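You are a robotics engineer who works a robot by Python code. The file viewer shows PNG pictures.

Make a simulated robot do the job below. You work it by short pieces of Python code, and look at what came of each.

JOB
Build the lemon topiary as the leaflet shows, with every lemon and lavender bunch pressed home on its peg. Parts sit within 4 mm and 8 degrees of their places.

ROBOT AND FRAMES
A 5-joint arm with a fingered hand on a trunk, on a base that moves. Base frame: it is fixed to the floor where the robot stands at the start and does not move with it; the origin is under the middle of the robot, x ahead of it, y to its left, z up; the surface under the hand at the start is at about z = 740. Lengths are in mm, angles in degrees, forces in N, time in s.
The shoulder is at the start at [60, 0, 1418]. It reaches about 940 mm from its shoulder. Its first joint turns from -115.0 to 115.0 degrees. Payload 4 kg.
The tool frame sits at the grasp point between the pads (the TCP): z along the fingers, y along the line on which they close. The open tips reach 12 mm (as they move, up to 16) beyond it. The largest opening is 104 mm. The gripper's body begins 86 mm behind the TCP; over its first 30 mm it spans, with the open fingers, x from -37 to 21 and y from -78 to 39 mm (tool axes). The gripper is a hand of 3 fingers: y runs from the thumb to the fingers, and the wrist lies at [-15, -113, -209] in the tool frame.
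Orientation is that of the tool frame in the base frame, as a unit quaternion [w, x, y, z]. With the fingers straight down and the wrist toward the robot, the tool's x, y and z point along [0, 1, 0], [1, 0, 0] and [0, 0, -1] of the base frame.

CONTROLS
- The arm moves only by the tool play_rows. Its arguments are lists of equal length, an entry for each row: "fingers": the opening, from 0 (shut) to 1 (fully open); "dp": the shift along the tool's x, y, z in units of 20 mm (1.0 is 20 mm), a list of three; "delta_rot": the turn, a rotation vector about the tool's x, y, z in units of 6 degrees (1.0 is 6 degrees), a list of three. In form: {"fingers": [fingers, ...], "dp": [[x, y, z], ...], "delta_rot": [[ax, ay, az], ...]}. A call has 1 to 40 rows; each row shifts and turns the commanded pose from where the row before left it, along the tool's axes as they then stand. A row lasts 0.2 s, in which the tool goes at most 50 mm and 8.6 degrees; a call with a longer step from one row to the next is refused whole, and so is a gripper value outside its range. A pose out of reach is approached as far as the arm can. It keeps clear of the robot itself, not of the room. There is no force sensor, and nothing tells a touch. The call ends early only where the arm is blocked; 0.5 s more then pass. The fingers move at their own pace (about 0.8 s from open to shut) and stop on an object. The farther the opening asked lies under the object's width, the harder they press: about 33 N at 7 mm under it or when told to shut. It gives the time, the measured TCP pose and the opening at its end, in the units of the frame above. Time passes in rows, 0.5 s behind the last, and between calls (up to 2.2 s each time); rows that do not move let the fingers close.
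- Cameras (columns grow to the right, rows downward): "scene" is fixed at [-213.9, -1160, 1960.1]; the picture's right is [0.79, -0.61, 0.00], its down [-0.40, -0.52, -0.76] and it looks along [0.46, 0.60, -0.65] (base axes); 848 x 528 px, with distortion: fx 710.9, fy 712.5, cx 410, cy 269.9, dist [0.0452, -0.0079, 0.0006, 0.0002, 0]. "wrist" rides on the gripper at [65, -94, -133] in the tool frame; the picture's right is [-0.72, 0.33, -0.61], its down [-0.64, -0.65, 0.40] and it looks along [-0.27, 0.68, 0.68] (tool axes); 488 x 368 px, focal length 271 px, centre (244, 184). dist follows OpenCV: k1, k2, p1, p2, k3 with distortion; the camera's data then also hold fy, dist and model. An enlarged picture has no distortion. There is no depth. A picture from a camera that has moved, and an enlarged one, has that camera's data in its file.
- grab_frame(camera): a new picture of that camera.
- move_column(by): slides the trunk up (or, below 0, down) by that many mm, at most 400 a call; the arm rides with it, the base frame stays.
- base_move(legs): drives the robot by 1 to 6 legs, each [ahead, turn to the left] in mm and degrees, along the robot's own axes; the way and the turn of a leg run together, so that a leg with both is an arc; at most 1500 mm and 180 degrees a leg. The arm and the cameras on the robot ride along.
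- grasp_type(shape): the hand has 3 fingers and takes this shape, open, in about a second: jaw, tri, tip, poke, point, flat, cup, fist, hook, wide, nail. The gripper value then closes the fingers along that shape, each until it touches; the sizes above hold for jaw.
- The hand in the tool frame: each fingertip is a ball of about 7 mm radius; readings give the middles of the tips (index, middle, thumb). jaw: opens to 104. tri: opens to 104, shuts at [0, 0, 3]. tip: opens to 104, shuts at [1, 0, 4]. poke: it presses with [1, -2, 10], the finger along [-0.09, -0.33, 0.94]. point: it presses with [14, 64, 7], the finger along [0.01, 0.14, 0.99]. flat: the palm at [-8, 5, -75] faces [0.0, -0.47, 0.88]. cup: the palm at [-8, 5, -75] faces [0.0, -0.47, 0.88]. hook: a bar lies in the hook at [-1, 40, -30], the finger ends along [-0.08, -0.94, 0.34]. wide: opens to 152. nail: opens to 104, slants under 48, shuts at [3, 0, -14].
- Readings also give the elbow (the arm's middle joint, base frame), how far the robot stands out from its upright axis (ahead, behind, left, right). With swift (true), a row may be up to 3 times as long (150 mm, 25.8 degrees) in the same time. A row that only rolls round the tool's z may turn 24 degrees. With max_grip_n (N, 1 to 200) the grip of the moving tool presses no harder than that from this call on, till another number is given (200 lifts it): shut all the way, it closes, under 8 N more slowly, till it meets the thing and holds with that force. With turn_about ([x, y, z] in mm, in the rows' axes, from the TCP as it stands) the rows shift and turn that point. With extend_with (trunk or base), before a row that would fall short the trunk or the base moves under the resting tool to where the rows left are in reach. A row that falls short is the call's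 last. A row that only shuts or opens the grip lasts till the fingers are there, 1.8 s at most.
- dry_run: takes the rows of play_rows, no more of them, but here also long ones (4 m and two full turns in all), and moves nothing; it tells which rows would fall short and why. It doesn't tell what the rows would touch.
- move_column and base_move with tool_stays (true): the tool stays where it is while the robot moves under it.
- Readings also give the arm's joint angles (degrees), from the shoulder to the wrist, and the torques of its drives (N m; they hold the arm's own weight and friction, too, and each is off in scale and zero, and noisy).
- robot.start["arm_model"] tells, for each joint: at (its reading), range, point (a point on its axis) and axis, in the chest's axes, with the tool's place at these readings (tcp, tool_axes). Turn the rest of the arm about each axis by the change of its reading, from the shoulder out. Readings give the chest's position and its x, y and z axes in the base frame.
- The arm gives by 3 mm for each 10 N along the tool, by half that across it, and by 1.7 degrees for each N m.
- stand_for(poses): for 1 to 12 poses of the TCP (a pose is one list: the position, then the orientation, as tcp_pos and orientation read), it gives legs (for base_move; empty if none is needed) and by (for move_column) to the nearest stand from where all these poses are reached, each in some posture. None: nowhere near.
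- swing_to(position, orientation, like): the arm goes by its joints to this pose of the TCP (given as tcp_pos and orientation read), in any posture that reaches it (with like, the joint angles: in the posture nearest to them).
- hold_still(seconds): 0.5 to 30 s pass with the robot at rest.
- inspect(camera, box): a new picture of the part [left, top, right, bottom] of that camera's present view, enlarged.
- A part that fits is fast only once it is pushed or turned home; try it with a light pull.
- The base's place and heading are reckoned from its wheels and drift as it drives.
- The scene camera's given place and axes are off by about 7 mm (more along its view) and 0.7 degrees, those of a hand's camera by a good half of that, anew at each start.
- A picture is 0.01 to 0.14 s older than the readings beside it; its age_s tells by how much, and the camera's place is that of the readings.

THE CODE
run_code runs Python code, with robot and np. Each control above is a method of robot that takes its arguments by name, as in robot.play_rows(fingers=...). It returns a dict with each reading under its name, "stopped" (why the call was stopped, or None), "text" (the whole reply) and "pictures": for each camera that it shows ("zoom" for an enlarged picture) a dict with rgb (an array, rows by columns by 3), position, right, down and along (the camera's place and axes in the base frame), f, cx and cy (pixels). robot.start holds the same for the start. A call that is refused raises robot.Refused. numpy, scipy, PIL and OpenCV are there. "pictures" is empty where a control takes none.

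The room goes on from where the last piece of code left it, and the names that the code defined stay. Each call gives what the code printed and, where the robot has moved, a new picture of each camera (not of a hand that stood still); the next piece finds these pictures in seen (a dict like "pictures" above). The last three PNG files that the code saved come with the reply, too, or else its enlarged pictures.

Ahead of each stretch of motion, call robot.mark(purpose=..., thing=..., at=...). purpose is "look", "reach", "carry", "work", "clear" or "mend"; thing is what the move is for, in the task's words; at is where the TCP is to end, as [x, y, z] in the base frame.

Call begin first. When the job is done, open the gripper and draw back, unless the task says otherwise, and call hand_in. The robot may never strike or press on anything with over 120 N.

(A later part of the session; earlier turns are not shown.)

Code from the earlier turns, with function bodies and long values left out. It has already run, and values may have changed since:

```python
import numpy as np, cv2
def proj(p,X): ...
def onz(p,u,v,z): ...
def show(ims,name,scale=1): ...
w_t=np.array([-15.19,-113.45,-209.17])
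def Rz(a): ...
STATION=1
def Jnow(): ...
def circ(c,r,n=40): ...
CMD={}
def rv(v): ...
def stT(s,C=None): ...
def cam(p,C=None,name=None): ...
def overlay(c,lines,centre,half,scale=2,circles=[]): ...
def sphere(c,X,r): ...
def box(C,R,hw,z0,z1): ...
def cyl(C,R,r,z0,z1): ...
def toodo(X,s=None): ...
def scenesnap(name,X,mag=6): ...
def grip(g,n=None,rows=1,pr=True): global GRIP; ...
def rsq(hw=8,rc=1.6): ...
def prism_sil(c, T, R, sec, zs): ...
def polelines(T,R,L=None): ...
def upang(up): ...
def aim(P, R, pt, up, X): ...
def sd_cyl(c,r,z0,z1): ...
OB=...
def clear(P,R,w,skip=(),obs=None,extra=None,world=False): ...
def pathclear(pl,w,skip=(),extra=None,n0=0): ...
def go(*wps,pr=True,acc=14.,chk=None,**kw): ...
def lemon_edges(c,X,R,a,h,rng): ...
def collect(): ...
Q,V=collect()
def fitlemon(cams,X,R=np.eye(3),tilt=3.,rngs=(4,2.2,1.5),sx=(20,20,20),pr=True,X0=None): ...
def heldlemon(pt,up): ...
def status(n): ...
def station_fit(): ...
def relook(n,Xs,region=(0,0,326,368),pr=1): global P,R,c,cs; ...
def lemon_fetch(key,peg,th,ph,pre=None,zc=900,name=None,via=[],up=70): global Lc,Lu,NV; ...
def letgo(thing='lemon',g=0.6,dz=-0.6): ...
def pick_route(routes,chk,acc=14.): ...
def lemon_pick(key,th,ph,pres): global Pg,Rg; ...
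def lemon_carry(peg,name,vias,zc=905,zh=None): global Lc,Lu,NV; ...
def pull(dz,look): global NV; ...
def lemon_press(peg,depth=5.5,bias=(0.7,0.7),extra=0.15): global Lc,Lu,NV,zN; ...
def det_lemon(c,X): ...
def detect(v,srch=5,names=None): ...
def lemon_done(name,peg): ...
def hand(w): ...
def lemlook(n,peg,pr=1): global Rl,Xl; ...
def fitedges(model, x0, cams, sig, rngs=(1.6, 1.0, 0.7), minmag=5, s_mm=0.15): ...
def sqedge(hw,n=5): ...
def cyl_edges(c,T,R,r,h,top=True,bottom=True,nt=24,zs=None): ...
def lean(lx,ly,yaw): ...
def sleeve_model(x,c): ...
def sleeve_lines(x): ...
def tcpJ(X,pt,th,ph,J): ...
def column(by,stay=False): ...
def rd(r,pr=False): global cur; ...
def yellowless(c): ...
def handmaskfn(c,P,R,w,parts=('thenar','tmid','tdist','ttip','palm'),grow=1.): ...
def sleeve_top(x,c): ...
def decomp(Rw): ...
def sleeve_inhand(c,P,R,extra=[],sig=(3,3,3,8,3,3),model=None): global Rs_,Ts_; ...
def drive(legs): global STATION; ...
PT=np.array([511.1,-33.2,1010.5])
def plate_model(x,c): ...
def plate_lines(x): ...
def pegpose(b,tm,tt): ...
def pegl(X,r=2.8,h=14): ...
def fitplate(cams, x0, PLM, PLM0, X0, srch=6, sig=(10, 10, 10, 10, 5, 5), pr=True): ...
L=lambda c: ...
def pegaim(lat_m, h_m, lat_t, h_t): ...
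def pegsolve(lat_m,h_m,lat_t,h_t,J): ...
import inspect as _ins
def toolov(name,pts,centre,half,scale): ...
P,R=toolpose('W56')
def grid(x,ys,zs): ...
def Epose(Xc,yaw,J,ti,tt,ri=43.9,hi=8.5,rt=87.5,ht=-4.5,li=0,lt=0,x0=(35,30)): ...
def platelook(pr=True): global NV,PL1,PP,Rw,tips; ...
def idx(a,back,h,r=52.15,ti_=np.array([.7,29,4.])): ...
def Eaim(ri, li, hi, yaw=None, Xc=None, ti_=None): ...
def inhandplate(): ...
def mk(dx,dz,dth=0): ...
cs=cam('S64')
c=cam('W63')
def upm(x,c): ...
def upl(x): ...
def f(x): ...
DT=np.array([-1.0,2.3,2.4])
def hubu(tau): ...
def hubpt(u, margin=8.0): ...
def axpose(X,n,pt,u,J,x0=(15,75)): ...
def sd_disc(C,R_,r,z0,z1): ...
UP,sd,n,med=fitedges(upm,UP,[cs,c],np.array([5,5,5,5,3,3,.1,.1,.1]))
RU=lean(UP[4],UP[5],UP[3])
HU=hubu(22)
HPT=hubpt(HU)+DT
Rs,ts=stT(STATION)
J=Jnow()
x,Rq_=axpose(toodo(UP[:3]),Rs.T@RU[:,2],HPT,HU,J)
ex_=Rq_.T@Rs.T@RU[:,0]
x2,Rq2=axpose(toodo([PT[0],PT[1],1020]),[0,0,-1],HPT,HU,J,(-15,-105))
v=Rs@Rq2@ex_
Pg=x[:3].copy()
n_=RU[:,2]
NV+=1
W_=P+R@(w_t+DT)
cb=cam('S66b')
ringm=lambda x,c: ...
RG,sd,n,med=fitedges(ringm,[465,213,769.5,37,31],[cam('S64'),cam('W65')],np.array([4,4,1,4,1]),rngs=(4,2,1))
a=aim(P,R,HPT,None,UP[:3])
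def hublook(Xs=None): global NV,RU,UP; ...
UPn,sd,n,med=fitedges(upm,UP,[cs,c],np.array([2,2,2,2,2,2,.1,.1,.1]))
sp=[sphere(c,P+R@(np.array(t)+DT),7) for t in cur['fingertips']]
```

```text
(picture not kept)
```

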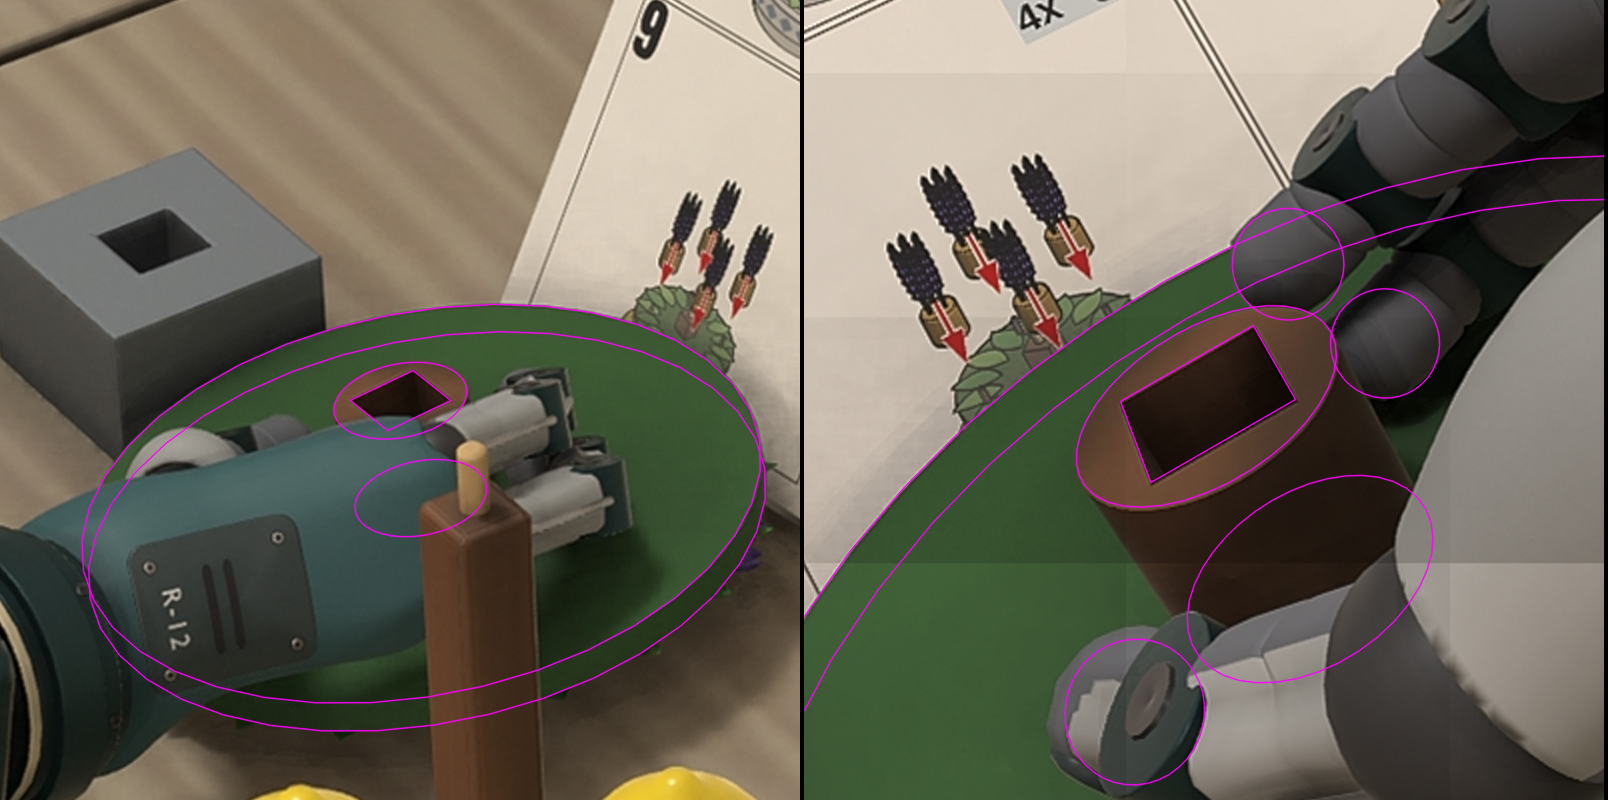

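```python
def inhub(pr=True):
    global HE,HA,HX
    RU_=lean(UP[4],UP[5],UP[3]);HE=R.T@(UP[:3]-P);HA=R.T@RU_[:,2];HX=R.T@RU_[:,0]
    if pr: print('t',cur['t'],'end',HE,'d',HE-HPT,'axis',HA.round(3),'off deg',np.degrees(np.cross(HU,HA)),'ex',HX.round(3),'grip',cur['grip_width'],cur['fingertips'])
inhub()
robot.mark(purpose='mend',thing='big plate',at=(CMD['P']+[-3,0,22]).round().tolist())
grip(0.1,12,rows=2)
go(dict(d=[-3,0,22],v=8),acc=8)
hublook()
def predUP():
    Rr=R@np.c_[HX,np.cross(HA,HX),HA];n=Rr[:,2];lx,ly=np.degrees(n[:2]);v=rv([-ly,lx,0]).T@Rr[:,0];return np.r_[P+R@HE,np.degrees(np.arctan2(v[1],v[0])),lx,ly,UP[6:]]
UP=predUP();UP,sd,n,med=fitedges(upm,UP,[cs,c],np.array([3,3,3,4,4,4,.05,.05,.05]),rngs=(3,1.6,1,.7));print(UP,sd,n,med);inhub()
sp=[sphere(c,P+R@(np.array(t)+DT),7) for t in cur['fingertips']]
show([overlay(cs,upl(UP),UP[:3],200,2),overlay(c,upl(UP)+sp,UP[:3],200,2)],'a.png')
```

```text
t 220.7 end [9.21 3.22 1.  ] d [ 0.11  0.63 -0.32] axis [ 0.93  0.06 -0.37] off deg [-0.    0.04 -0.  ] ex [0.2  0.76 0.62] grip 45.7 [[6.1, 29.6, 3.7], [-10.9, 30.4, 3.7], [0.1, -31.1, 3.3]]
t 221.9 grip 26.0 [[6.3, 19.7, 4.4], [-11.1, 19.3, 4.4], [-0.5, -22.0, 2.7]] None
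t 223.1 rows 4 P [663.36 248.28 806.33] err [-0.77 -0.24 -0.84] ang [ 6.07 10.63 67.06] aerr [ 0.    0.02 -0.17] grip 25.5 tq [-0.92, -23.39, -6.84, -1.26, 0.07] 
W68 21 marks; view [ 0.18  0.16 -0.13  0.14  0.06 -0.05] hand-cmd [-0.36  0.16 -1.2 ]
code80:21: RuntimeWarning: invalid value encountered in arccos
  cl=R.T@(c['position']-T);a0=np.arctan2(cl[1],cl[0]);da=np.arccos(r/np.hypot(cl[0],cl[1]));Pq=[];Tq=[]
[665.78 251.33 814.25  -3.    -6.03   4.95  16.    28.08   8.84] [0.05 0.03 0.04 0.57 0.05 0.04 0.04 0.05 0.05] [86, 85] 0.08500672305567833
t 223.1 end [9.06 1.4  0.53] d [-0.04 -1.18 -0.78] axis [ 0.92  0.06 -0.39] off deg [-0.19  1.05 -0.29] ex [0.21 0.77 0.61] grip 25.5 [[6.3, 19.7, 4.4], [-11.1, 19.3, 4.4], [-0.5, -22.0, 2.7]]
at 223 s; pictures: scene, wrist, t.png, a.png
```

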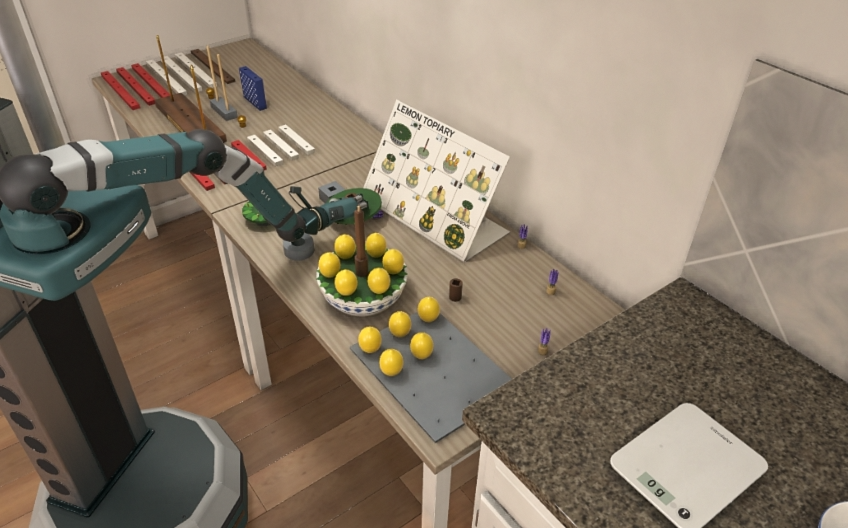

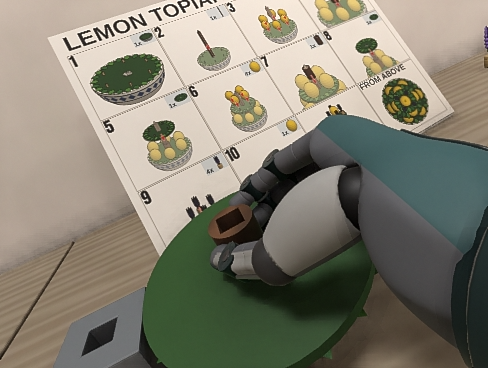

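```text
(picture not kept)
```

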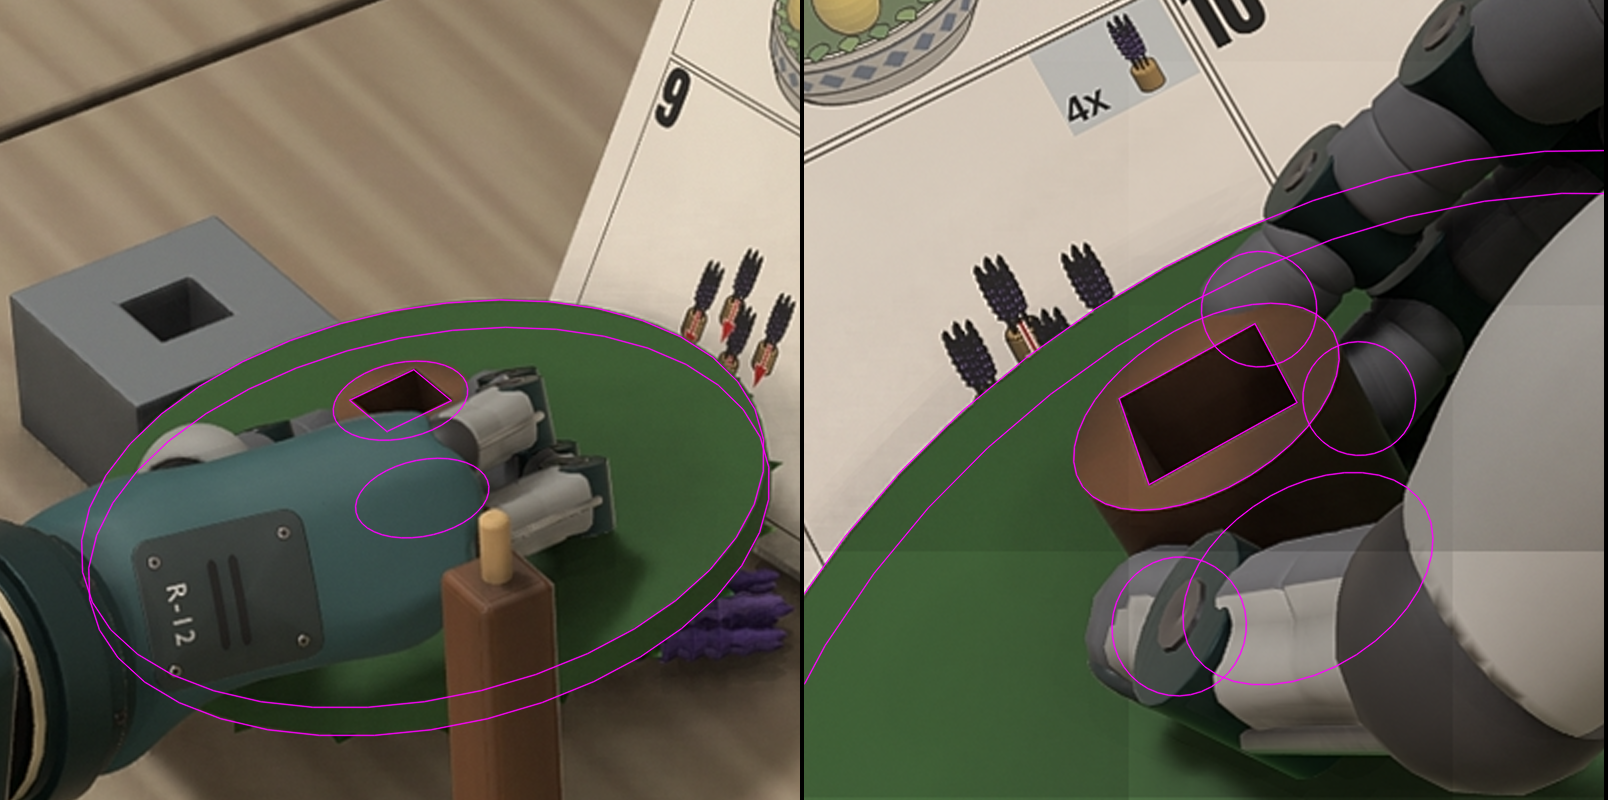

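```python
rd(robot.hold_still(seconds=4))
def hubfit(sig=(3,3,3,4,4,4),rngs=(3,1.6,1,.7)):
    global UP
    UP=predUP();UP,sd,n,med=fitedges(upm,UP,[cs,c],np.r_[sig,.05,.05,.05],rngs=rngs);print(UP,sd[:6],n,round(med,2));inhub()
hublook();hubfit()
```

```text
W69 21 marks; view [ 0.1   0.09 -0.15  0.14  0.06 -0.04] hand-cmd [-0.34  0.3  -1.47]
[665.9  251.46 813.92  -3.04  -6.02   4.95  16.    28.09   8.85] [0.05 0.03 0.04 0.54 0.04 0.03] [85, 85] 0.06
t 227.1 end [9.   1.45 0.6 ] d [-0.1  -1.13 -0.71] axis [ 0.92  0.06 -0.39] off deg [-0.19  1.04 -0.29] ex [0.21 0.77 0.6 ] grip 25.5 [[6.3, 19.7, 4.4], [-11.1, 19.3, 4.4], [-0.5, -22.0, 2.7]]
at 227 s; pictures: scene, wrist, t.png
```

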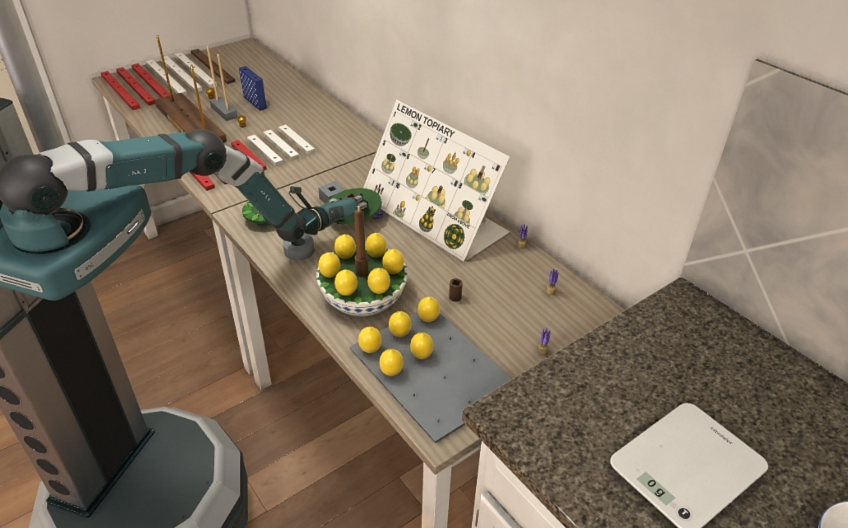

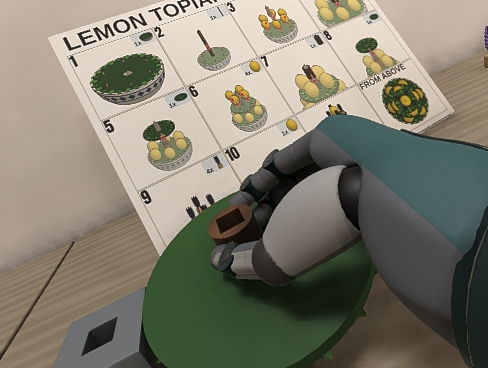

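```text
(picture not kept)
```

```python
th_,ph_=upang(-HA);print(th_,ph_)
Rp=np.c_[HX,np.cross(HA,HX),HA]
exP=np.array([np.r_[HE+Rp@[r*np.cos(a),r*np.sin(a),-32],5] for r in(78,60,40) for a in np.radians(np.arange(0,360,12))]+[np.r_[HE+Rp@[52*np.cos(a),52*np.sin(a),-46],5] for a in np.radians(np.arange(0,360,30))]+[np.r_[HE-HA*14,16]])
for k in('upplate','uphub'): OB.pop(k,None)
OB['lv4']=sd_cyl((690,215),50,738,765)
w=[dict(P=[630,232,885],th=9,ph=64,b=40,v=24),dict(P=[585,205,965],th=-3,ph=-25,b=80,v=36),dict(P=[545,140,1034],th=th_,ph=ph_,v=36)]
robot.mark(purpose='mend',thing='big plate',at=w[-1]['P'])
go(*w,chk=dict(w=26,extra=exP,min=3),acc=9)
hublook(CMD['P']+[0,0,15]);show([c,cs],'a.png',.7)
```

```text
-16.085000508117833 -107.03796489443873
clear [(-2.8, 'block', 'held', 0), (6.7, 'lv4', 'held', 0), (22.5, 'table', 'held', 0)] of 116
Traceback (most recent call last):
  File "code134", line 8, in <module>
    go(*w,chk=dict(w=26,extra=exP,min=3),acc=9)
    ~~^^^^^^^^^^^^^^^^^^^^^^^^^^^^^^^^^^^^^^^^^
  File "code50", line 14, in go
    if cl[0][0]<chk.get('min',2): raise Exception('too close')
                                  ^^^^^^^^^^^^^^^^^^^^^^^^^^^^
Exception: too close
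at 227 s; pictures: none, as the robot has not moved
```

```python
go(*w,chk=dict(w=26,extra=exP,min=3,n0=3),acc=9)
hublook(CMD['P']+[0,0,15]);show([c,cs],'a.png',.7)
```

```text
clear [(20.3, 'block', 'held', 3), (33.1, 'lv4', 'held', 3), (46.0, 'table', 'held', 3)] of 116
t 234.1 rows 33 P [ 544.59  139.92 1034.4 ] err [-0.41 -0.08  0.4 ] ang [   4.4   -16.03 -106.96] aerr [0.03 0.05 0.07] grip 24.4 tq [-0.82, -20.86, -4.33, -1.21, -0.03] 
W70 14 marks; view [-0.13  0.06 -0.92  0.01  0.03  0.13] hand-cmd [-0.08  0.65 -0.79]
at 234 s; pictures: scene, wrist, t.png, a.png
```

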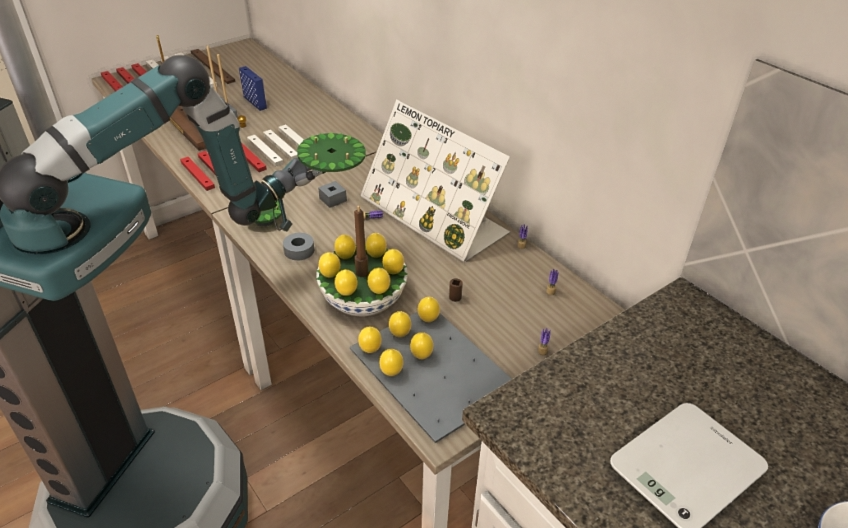

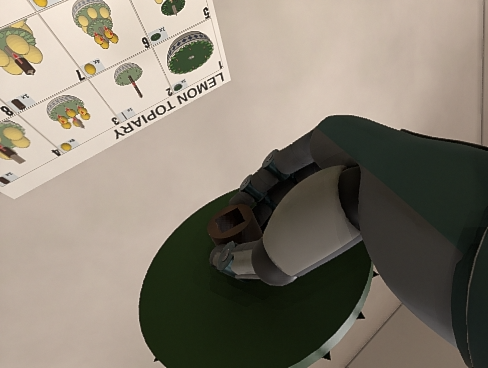

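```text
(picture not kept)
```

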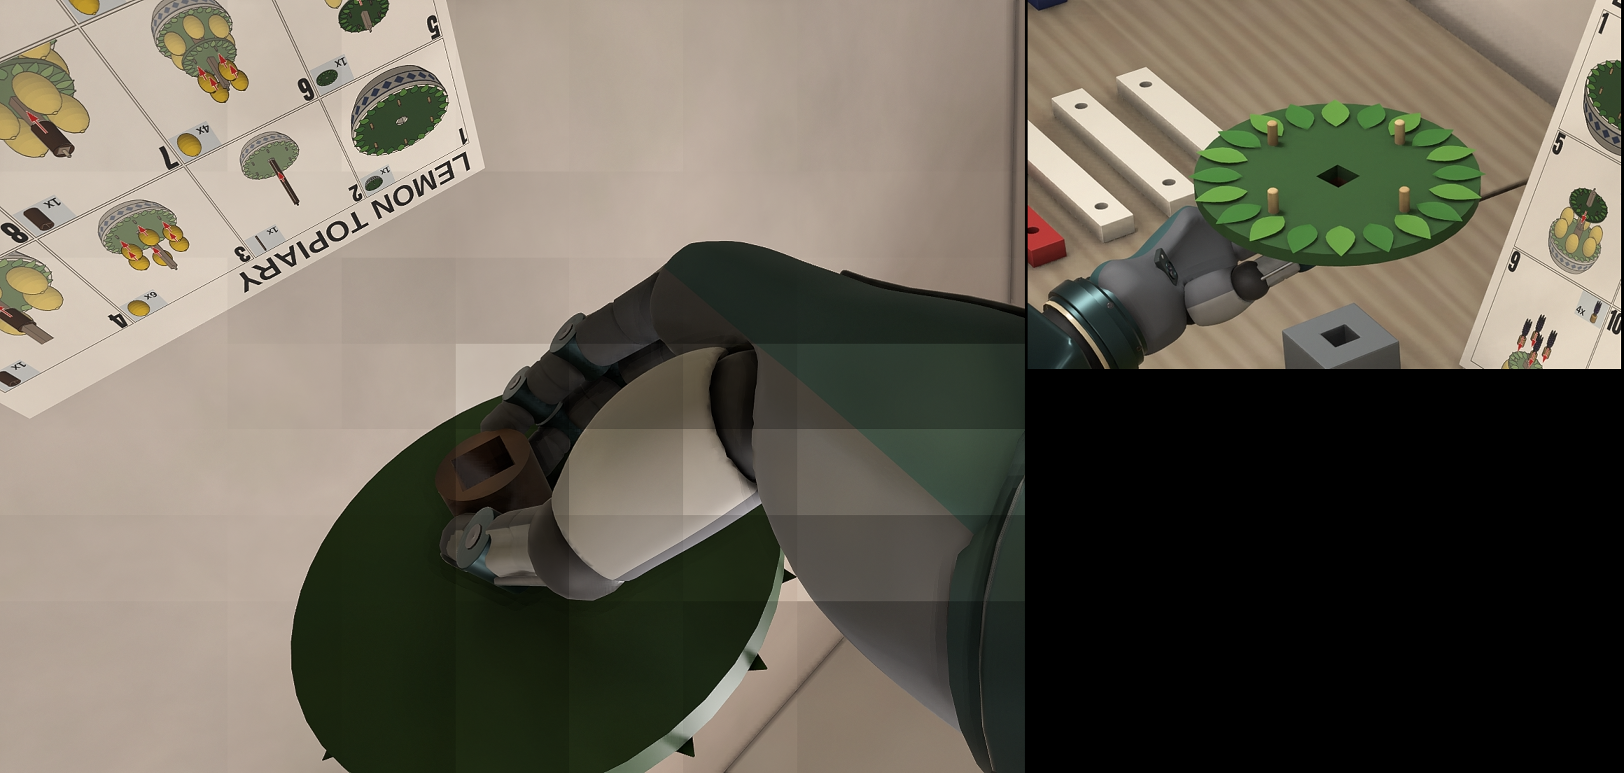

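```python
def plm(x,c):
    # upright plate: x = top centre, yaw, lean; edges as seen from above or below
    R=lean(x[4],x[5],x[3]);cl=R.T@(c['position']-x[:3]);r,hl=PLD
    a0=np.arctan2(cl[1],cl[0]);Pq=[];Tq=[]
    def arc(a,r,z): Pq.append(np.c_[r*np.cos(a),r*np.sin(a),0*a+z]);Tq.append(np.c_[-np.sin(a),np.cos(a),0*a])
    p,t=sqedge(8.85,4)
    if cl[2]>0:
        arc(a0+np.linspace(-1.2,1.2,25),r,-8.1);arc(a0+np.linspace(1.7,2*np.pi-1.7,25),r,0);Pq.append(p);Tq.append(t)
    else:
        arc(a0+np.linspace(0,2*np.pi,60,endpoint=False),r,-8.1);arc(a0+np.linspace(-.9,.9,15),r,0);arc(a0+np.linspace(0,2*np.pi,24,endpoint=False),16,-8.1-hl);Pq.append(p-[0,0,8.1+hl]);Tq.append(t)
    return x[:3]+np.vstack(Pq)@R.T,np.vstack(Tq)@R.T
PLD=(81.95,28.1)
def pll(x,pegs=(0,52.15)):
    R=lean(x[4],x[5],x[3]);r,hl=PLD
    return cyl(x[:3],R,r,0,-8.1)+cyl(x[:3],R,16,-8.1,-8.1-hl)+[box(x[:3],R,8.85,0,0)[0],box(x[:3],R,8.85,-8.1-hl,-8.1-hl)[0]]+[x[:3]+(circ(Rz(a+pegs[0])@[pegs[1],0,14],2.8))@R.T for a in(0,90,180,270)]
def predQ():
    n=-R@HA;lx,ly=np.degrees(n[:2]);v=rv([-ly,lx,0]).T@R@HX;return np.r_[P+R@HE+n*(8.1+PLD[1]),(np.degrees(np.arctan2(v[1],v[0]))+45)%90-45,lx,ly]
def inQ():
    global HE,HA,HX
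    Rr=lean(Q[4],Q[5],Q[3]);E=Q[:3]-Rr[:,2]*(8.1+PLD[1]);HE=R.T@(E-P);HA=-R.T@Rr[:,2];HX=R.T@Rr[:,0]
    print('t',cur['t'],'end',HE,'off deg',np.degrees(np.cross(HU,HA)),'grip',cur['grip_width'],cur['fingertips'],'| end-pole',E[:2]-PT[:2],E[2].round(1),'yaw/lean',Q[3:]);return E
def brighten(c,g=.6):
    c=dict(c);c['rgb']=(255*(c['rgb']/255.)**g).astype(np.uint8);return c
def Qfit(sig=(3,3,3,4,4,4),rngs=(5,3,1.6,1,.7),x0=None):
    global Q
    cb=brighten(c);Q=predQ() if x0 is None else x0
    Q,sd,n,med=fitedges(plm,Q,[cs,cb],np.array(sig,float),rngs=rngs);print(Q,sd,n,round(med,2));E=inQ()
    ln=pll(Q)+polelines(PT,Rz(-2))
    show([overlay(cb,ln,E,330,1.25),overlay(cs,ln,Q[:3],230,1.8)],'a.png');return E
print(predQ());E=Qfit()
```

```text
[ 547.87  139.22 1061.28   14.53    0.12   -0.03]
[ 548.59  137.82 1060.53   14.46    2.18   -1.6 ] [0.04 0.06 0.04 0.76 0.05 0.05] [66, 74] 0.15
t 234.1 end [9.6  0.83 0.1 ] off deg [-0.31  3.62 -0.15] grip 24.4 [[6.1, 18.8, 4.4], [-11.1, 19.3, 4.4], [-0.5, -22.0, 2.7]] | end-pole [ 36.11 172.03] 1024.4 yaw/lean [14.46  2.18 -1.6 ]
at 234 s; pictures: a.png
```

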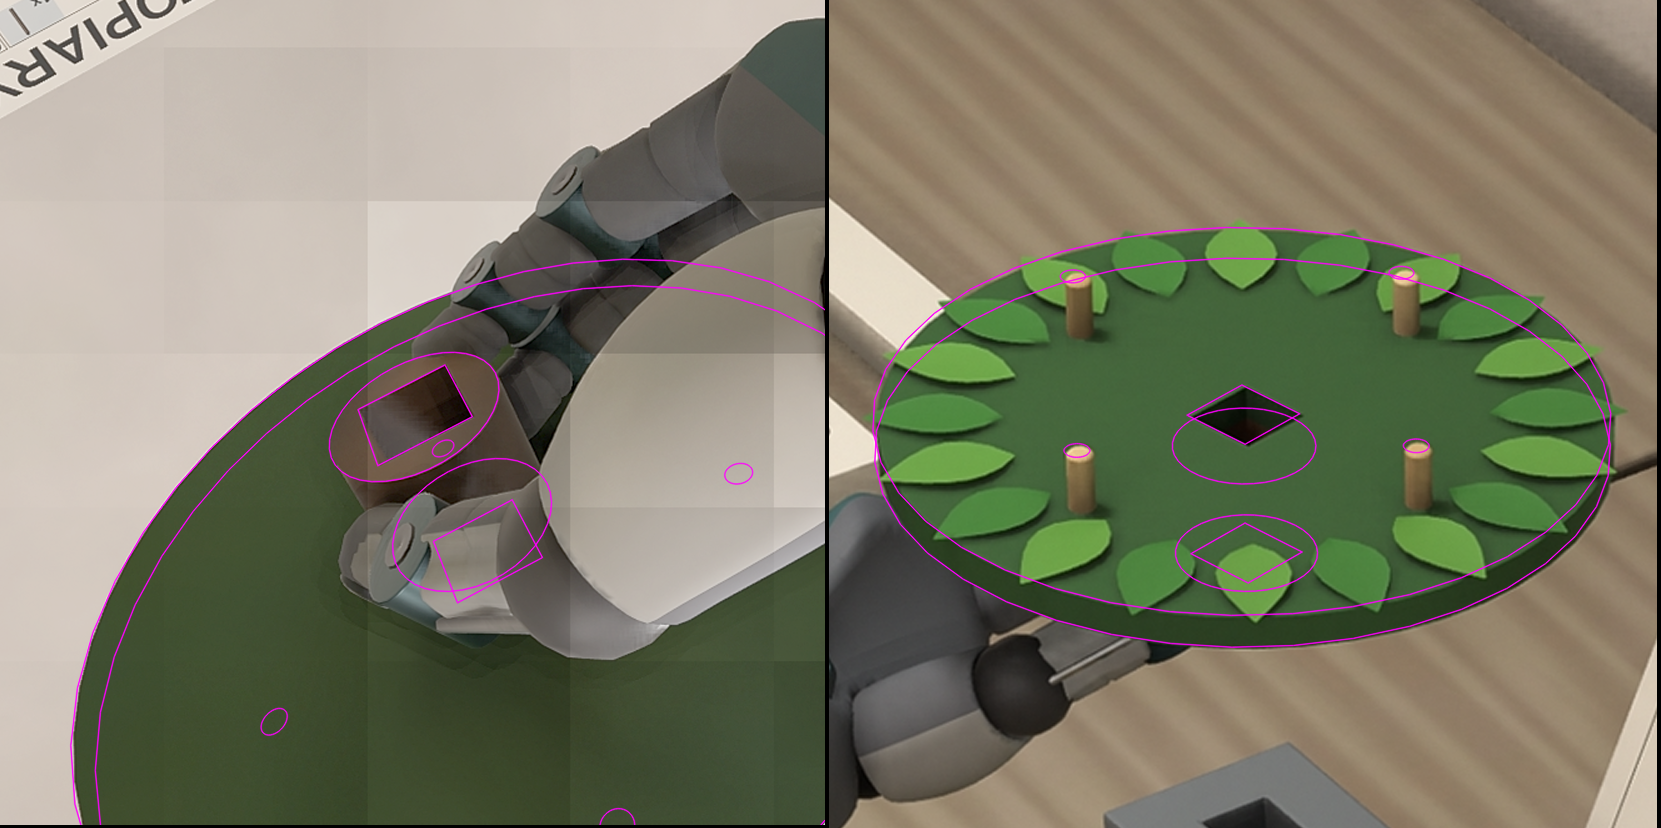

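```python
a=aim(P,R,HE,-HA,[PT[0],PT[1],1019]);print(a)
Rp=np.c_[HX,np.cross(HA,HX),HA]
exP=np.array([np.r_[HE+Rp@[r*np.cos(a_),r*np.sin(a_),-32],5] for r in(78,60,40) for a_ in np.radians(np.arange(0,360,12))]+[np.r_[HE+Rp@[13*np.cos(a_),13*np.sin(a_),-3],3] for a_ in np.radians(np.arange(0,360,30))])
w=[dict(P=a['P']+[-2,25,12],th=a['th'],ph=a['ph'],b=20,v=30),dict(P=a['P'],v=14)]
robot.mark(purpose='carry',thing='big plate',at=a['P'].round().tolist())
go(*w,chk=dict(w=26,extra=exP,min=2),acc=9)
hublook(PT+[0,0,30]);E=Qfit()
```

```text
{'P': array([ 510.05,  -31.  , 1028.43]), 'th': np.float64(-18.128602788958364), 'ph': np.float64(-108.88974086321721)}
clear [(10.6, 'polepeg', 'held', 20), (20.6, 'pole', 'idist', 20), (49.0, 'tray', 'wrist', 0)] of 21
t 236.6 rows 10 P [ 509.9   -31.45 1027.93] err [-0.14 -0.45 -0.51] ang [ -11.45  -18.06 -109.05] aerr [ 0.08  0.07 -0.16] grip 24.4 tq [-1.02, -20.8, -3.94, -1.18, 0.0] 
W71 10 marks; view [-0.17  0.26 -0.87  0.02  0.1   0.06] hand-cmd [-0.36  0.3  -1.59]
[ 511.47  -33.39 1054.78   -2.04    0.56   -0.09] [0.04 0.04 0.05 0.68 0.05 0.06] [35, 71] 0.06
t 236.6 end [9.25 1.17 0.31] off deg [-0.43  4.06 -0.38] grip 24.4 [[6.1, 18.8, 4.4], [-11.1, 19.3, 4.4], [-0.5, -22.0, 2.7]] | end-pole [ 0.02 -0.13] 1018.6 yaw/lean [-2.04  0.56 -0.09]
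at 237 s; pictures: scene, wrist, t.png, a.png
```

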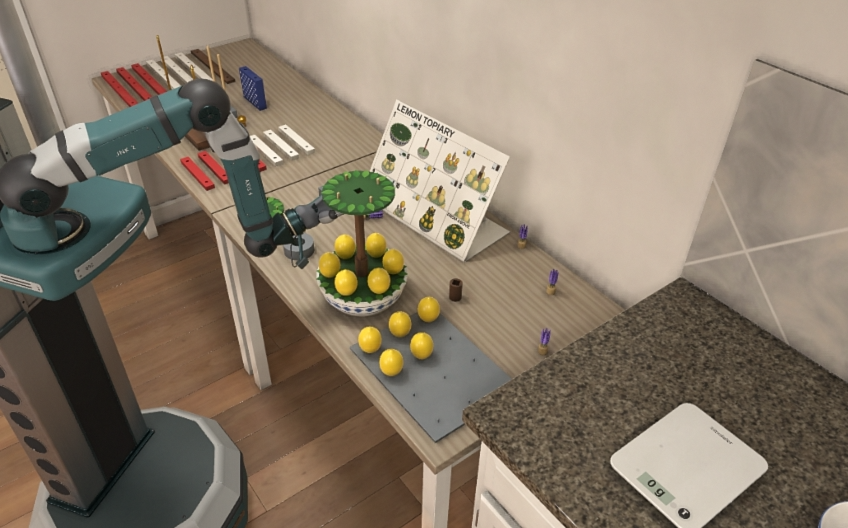

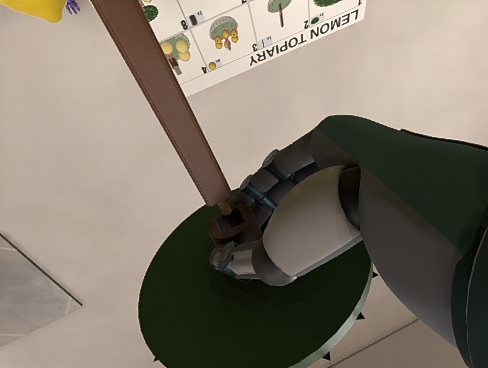

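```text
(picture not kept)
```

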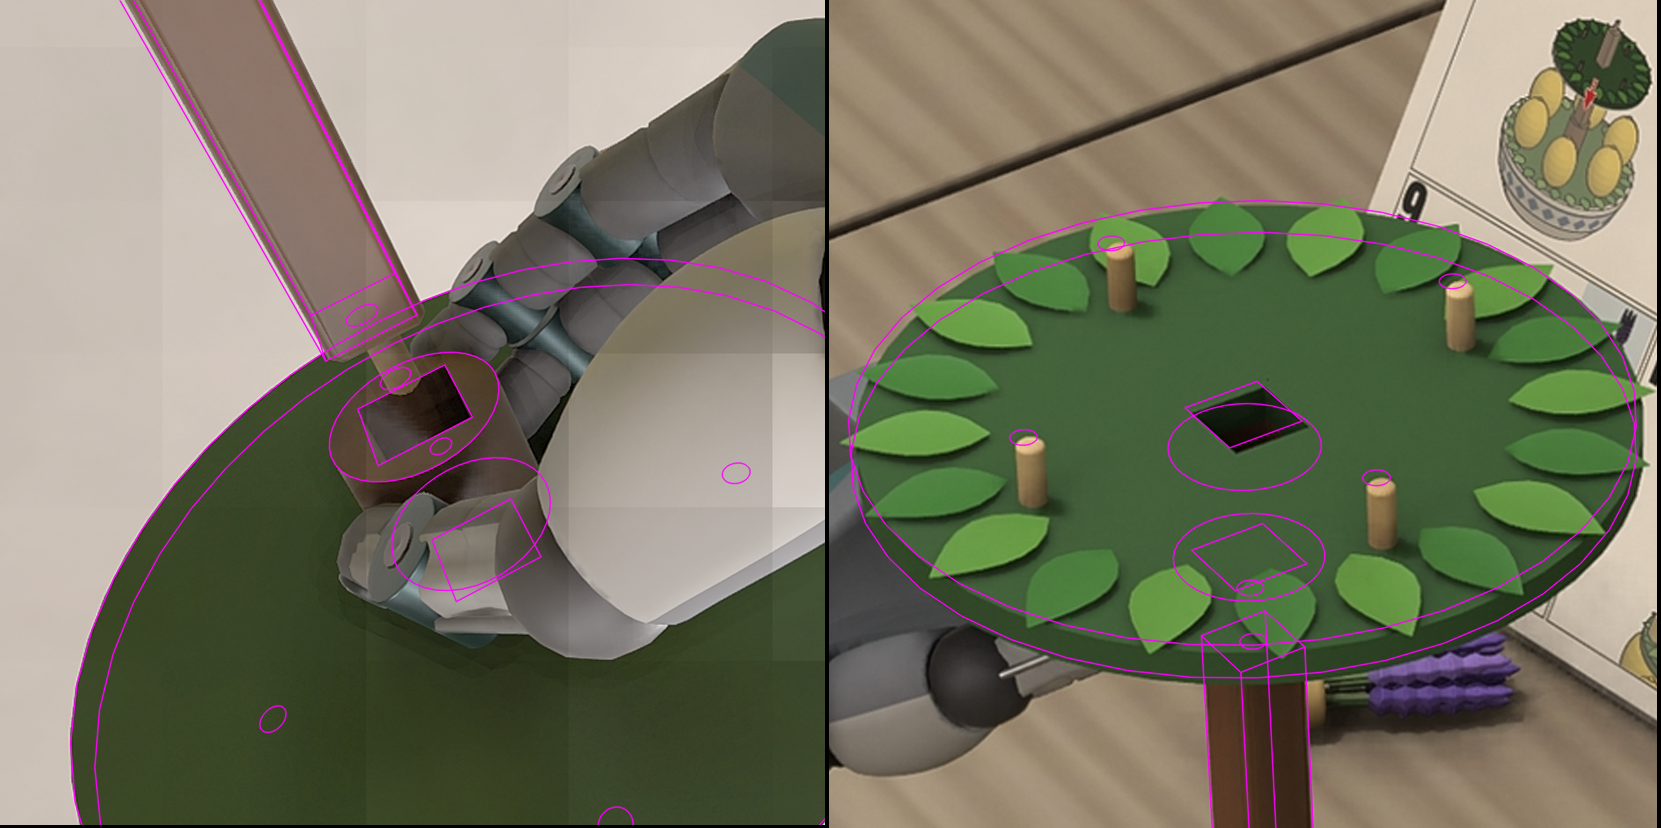

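```python
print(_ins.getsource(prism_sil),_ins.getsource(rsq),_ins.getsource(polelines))
def polem(c,zs=np.linspace(-18,-100,10),tip=True):
    Rp_=Rz(-2);X,T=prism_sil(c,PT,Rp_,rsq(),zs)
    return X,T
print([np.shape(v) for v in prism_sil(c,PT,Rz(-2),rsq(),np.linspace(-18,-100,10))])
```

```text
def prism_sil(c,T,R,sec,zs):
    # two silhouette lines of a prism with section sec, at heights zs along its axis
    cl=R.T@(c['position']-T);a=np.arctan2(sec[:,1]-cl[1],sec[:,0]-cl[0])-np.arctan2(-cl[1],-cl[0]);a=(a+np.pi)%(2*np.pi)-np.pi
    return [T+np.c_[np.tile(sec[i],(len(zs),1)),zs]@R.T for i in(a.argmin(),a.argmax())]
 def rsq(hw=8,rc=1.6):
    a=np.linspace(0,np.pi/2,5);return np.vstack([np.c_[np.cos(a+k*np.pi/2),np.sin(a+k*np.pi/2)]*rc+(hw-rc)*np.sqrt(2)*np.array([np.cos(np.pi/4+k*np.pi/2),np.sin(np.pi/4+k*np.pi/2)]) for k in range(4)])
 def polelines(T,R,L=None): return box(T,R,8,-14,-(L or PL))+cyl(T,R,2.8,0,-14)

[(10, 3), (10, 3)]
at 237 s; pictures: none, as the robot has not moved
```

```python
def shifted(c,d): q=dict(c);q['position']=c['position']+d;return q
def polem(c,z0=-18,z1=-100,top=True):
    Rp_=Rz(-2);A=prism_sil(c,PT,Rp_,rsq(),np.linspace(z0,z1,8));X=np.vstack(A);T=np.tile([0,0,1.],(len(X),1))
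    if top:
        A=prism_sil(c,PT,Rp_,circ([0,0,0],2.8)[:,:2],np.linspace(-3,-7,4));X=np.vstack([X]+A);T=np.tile([0,0,1.],(len(X),1))
    return X,T
def joint(x,c_):
    # x[:6]: plate; x[6:9]: shift of the hand camera
    if c_['name']=='s': return plm(x[:6],c_)
    X1,T1=plm(x[:6],c_);X2,T2=polem(c_,*POLEZ);return np.vstack([X1,X2])-x[6:9],np.vstack([T1,T2])
def Jfit(polez=(-18,-100,True),d0=(0,0,0)):
    global Q,P,c,POLEZ
    POLEZ=polez;cb=dict(brighten(c),name='w');cs_=dict(cs,name='s');d0=np.array(d0,float)
    x,sd,n,med=fitedges(joint,np.r_[Q[:3]+d0,Q[3:],d0],[cs_,cb],np.array([3,3,3,3,3,3,2,2,2.]),rngs=(2.5,1.5,1,.7));print(x,sd,n,round(med,2))
    Q=x[:6];P=P+x[6:9];c=shifted(c,x[6:9]);cb=shifted(cb,x[6:9]);E=inQ()
    ln=pll(Q)+polelines(PT,Rz(-2))
    show([overlay(cb,ln,E,200,2),overlay(cs,ln,Q[:3],230,1.8)],'a.png');return E
E=Jfit(d0=(.8,-.8,-1.2))
```

```text
[ 512.33  -34.64 1053.73   -2.45    0.45   -0.1     0.94   -1.25   -1.01] [0.06 0.06 0.06 0.5  0.04 0.03 0.09 0.05 0.09] [63, 95] 0.05
t 236.6 end [9.28 1.16 0.27] off deg [-0.39  4.   -0.29] grip 24.4 [[6.1, 18.8, 4.4], [-11.1, 19.3, 4.4], [-0.5, -22.0, 2.7]] | end-pole [ 0.94 -1.37] 1017.5 yaw/lean [-2.45  0.45 -0.1 ]
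at 237 s; pictures: a.png
```

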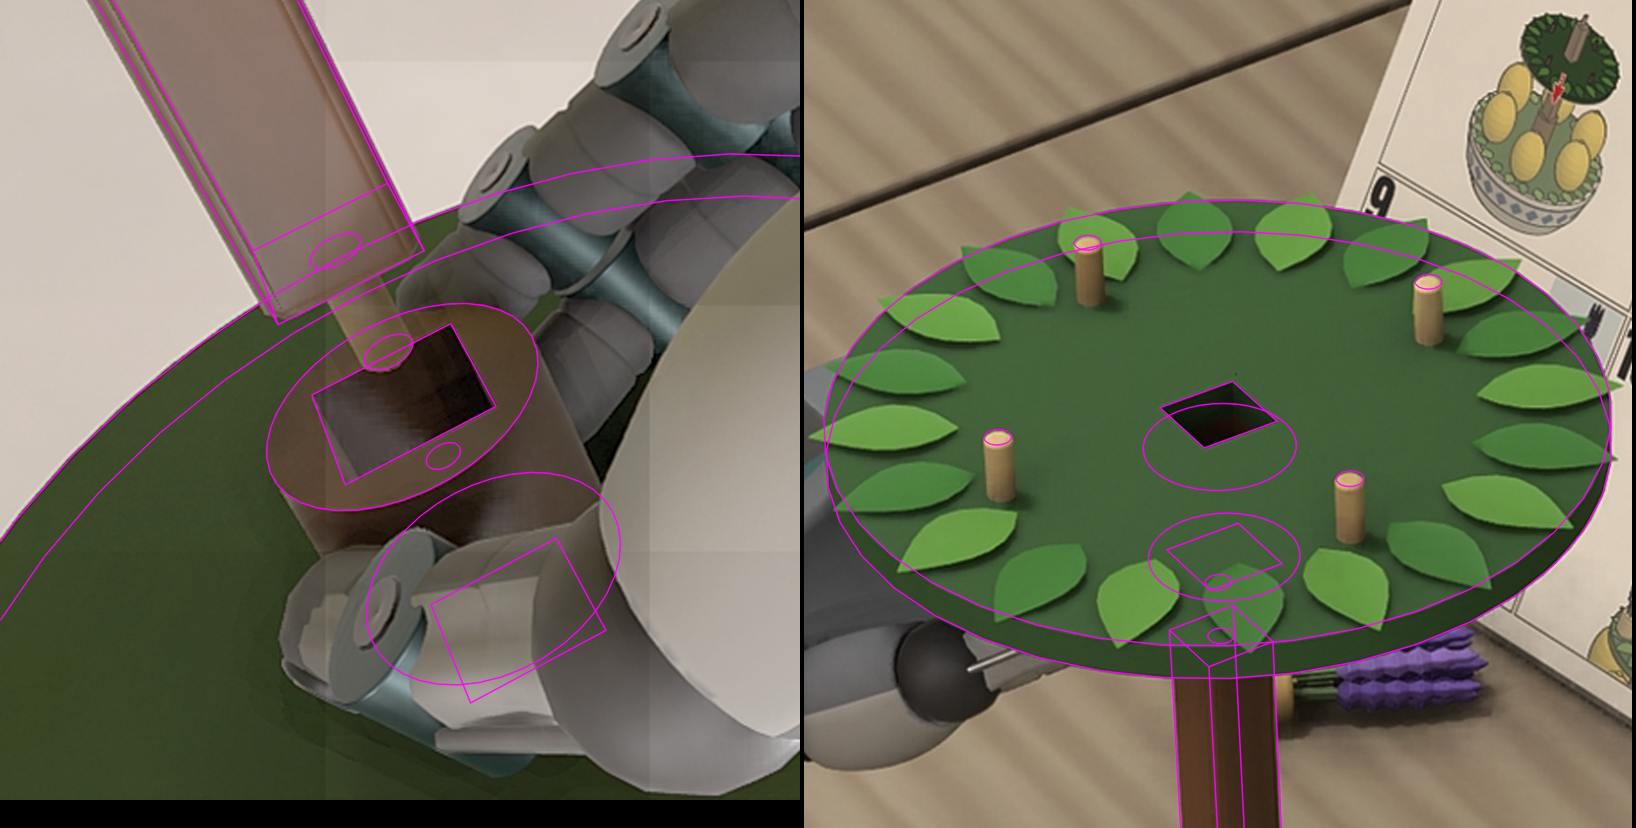

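```python
dd=np.array([-.9,1.9,999.3-E[2]])
robot.mark(purpose='carry',thing='big plate',at=(CMD['P']+dd).round().tolist())
go(dict(d=dd,v=8),acc=8)
hublook(PT+[0,0,10]);Q=predQ();E=Jfit((-20,-100,False),d0=(.9,-1.2,-1))
```

```text
t 237.7 rows 3 P [ 509.93  -29.41 1010.74] err [ 0.78 -0.31  0.54] ang [ -11.31  -18.08 -109.15] aerr [ 0.06  0.05 -0.26] grip 24.4 tq [-1.18, -20.02, -4.31, -1.17, 0.01] 
W72 11 marks; view [-0.36  0.26 -0.8   0.07  0.08  0.09] hand-cmd [-0.17 -0.52 -0.64]
[ 511.28  -33.61 1037.04   -2.59    0.46   -0.03    0.57   -1.35   -0.46] [0.06 0.06 0.06 0.56 0.04 0.03 0.09 0.05 0.09] [62, 83] 0.04
t 237.7 end [9.26 1.17 0.32] off deg [-0.42  4.02 -0.34] grip 24.4 [[6.1, 18.8, 4.4], [-11.1, 19.3, 4.4], [-0.5, -22.0, 2.7]] | end-pole [-0.11 -0.39] 1000.8 yaw/lean [-2.59  0.46 -0.03]
at 238 s; pictures: scene, wrist, t.png, a.png
```

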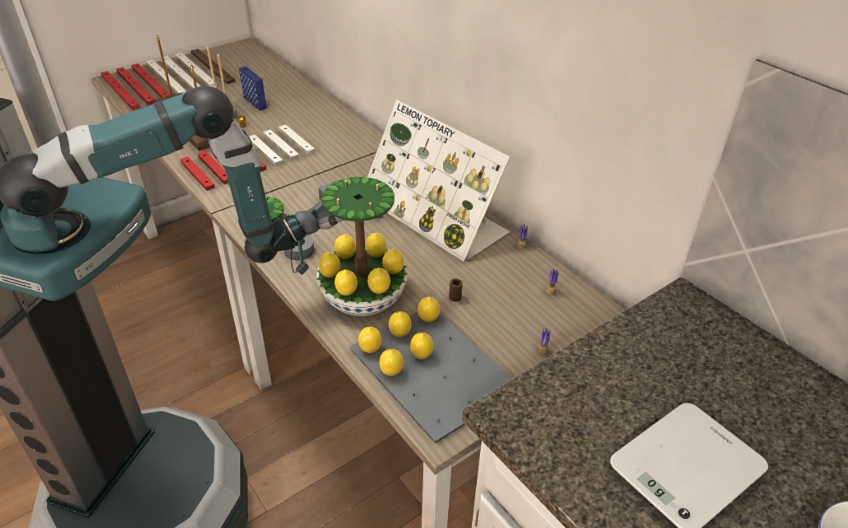

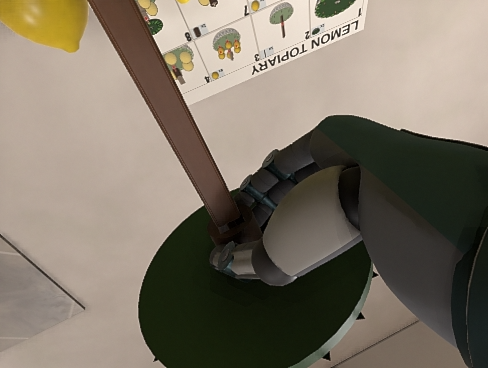

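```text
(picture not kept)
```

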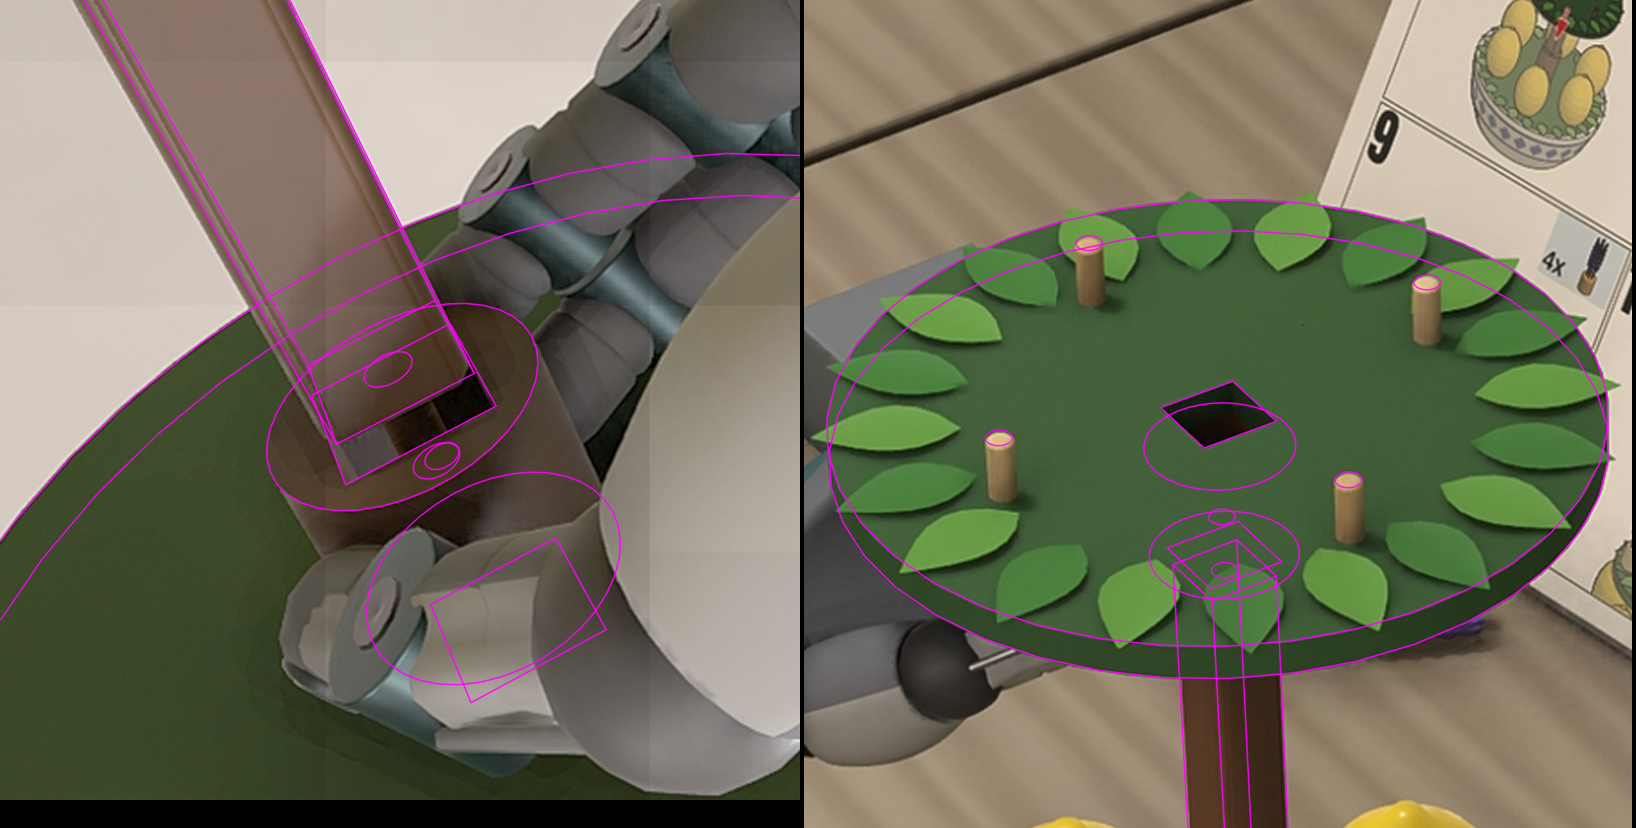

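```python
dd=np.array([0,.3,-13])
robot.mark(purpose='carry',thing='big plate',at=(CMD['P']+dd).round().tolist())
go(dict(d=dd,v=4),acc=8)
hublook(PT+[0,0,0]);Q=predQ();E=Jfit((-35,-100,False),d0=(.6,-1.3,-.5))
Rs,ts=stT(STATION)
for dz in(50,60,65,70,75): print(dz,clear(P+R@DT-[0,0,dz],R,34,skip=('pole',),world=True)[:4])
```

```text
t 238.8 rows 4 P [508.52 -29.39 998.63] err [-0.62 -0.59  1.43] ang [ -11.37  -18.07 -109.13] aerr [-0.03  0.06 -0.24] grip 24.4 tq [-1.12, -20.44, -4.27, -1.32, -0.01] 
W73 12 marks; view [-0.08  0.37 -1.32  0.05  0.14  0.1 ] hand-cmd [-0.24 -0.43 -0.54]
[ 511.51  -33.42 1023.94   -2.59    0.56   -0.1     0.75   -1.6    -0.68] [0.06 0.06 0.06 0.62 0.04 0.03 0.08 0.04 0.09] [63, 81] 0.05
t 238.8 end [9.23 1.21 0.3 ] off deg [-0.41  4.11 -0.32] grip 24.4 [[6.1, 18.8, 4.4], [-11.1, 19.3, 4.4], [-0.5, -22.0, 2.7]] | end-pole [ 0.05 -0.16] 987.7 yaw/lean [-2.59  0.56 -0.1 ]
50 [(11.8, 'on148', 'palm'), (19.3, 'bowl', 'cam'), (24.0, 'on88', 'iprox'), (32.6, 'polepeg', 'mtip')]
60 [(3.8, 'on148', 'palm'), (15.2, 'bowl', 'cam'), (15.5, 'on88', 'iprox'), (41.0, 'polepeg', 'mtip')]
65 [(-0.2, 'on148', 'palm'), (11.4, 'on88', 'iprox'), (14.0, 'bowl', 'cam'), (42.3, 'on208', 'thenar')]
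70 [(-4.0, 'on148', 'palm'), (7.3, 'on88', 'iprox'), (13.6, 'bowl', 'cam'), (39.0, 'on208', 'thenar')]
75 [(-7.5, 'on148', 'palm'), (3.0, 'on88', 'iprox'), (13.6, 'bowl', 'cam'), (36.0, 'on208', 'thenar')]
at 239 s; pictures: scene, wrist, t.png, a.png
```

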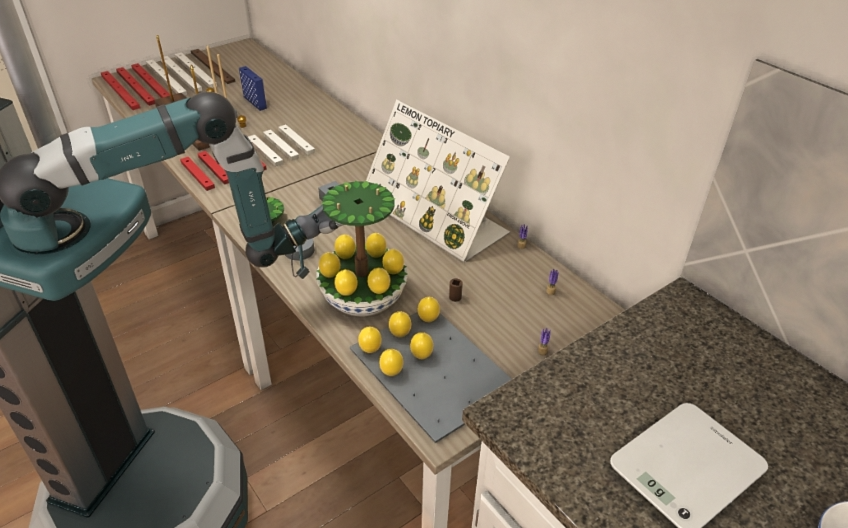

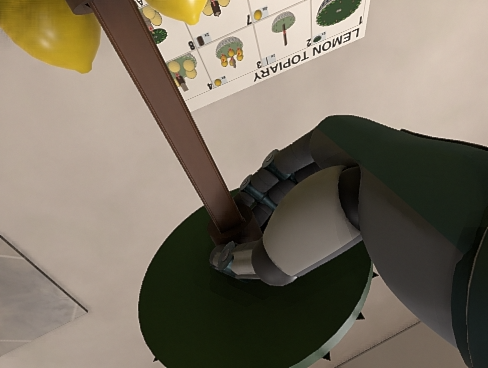

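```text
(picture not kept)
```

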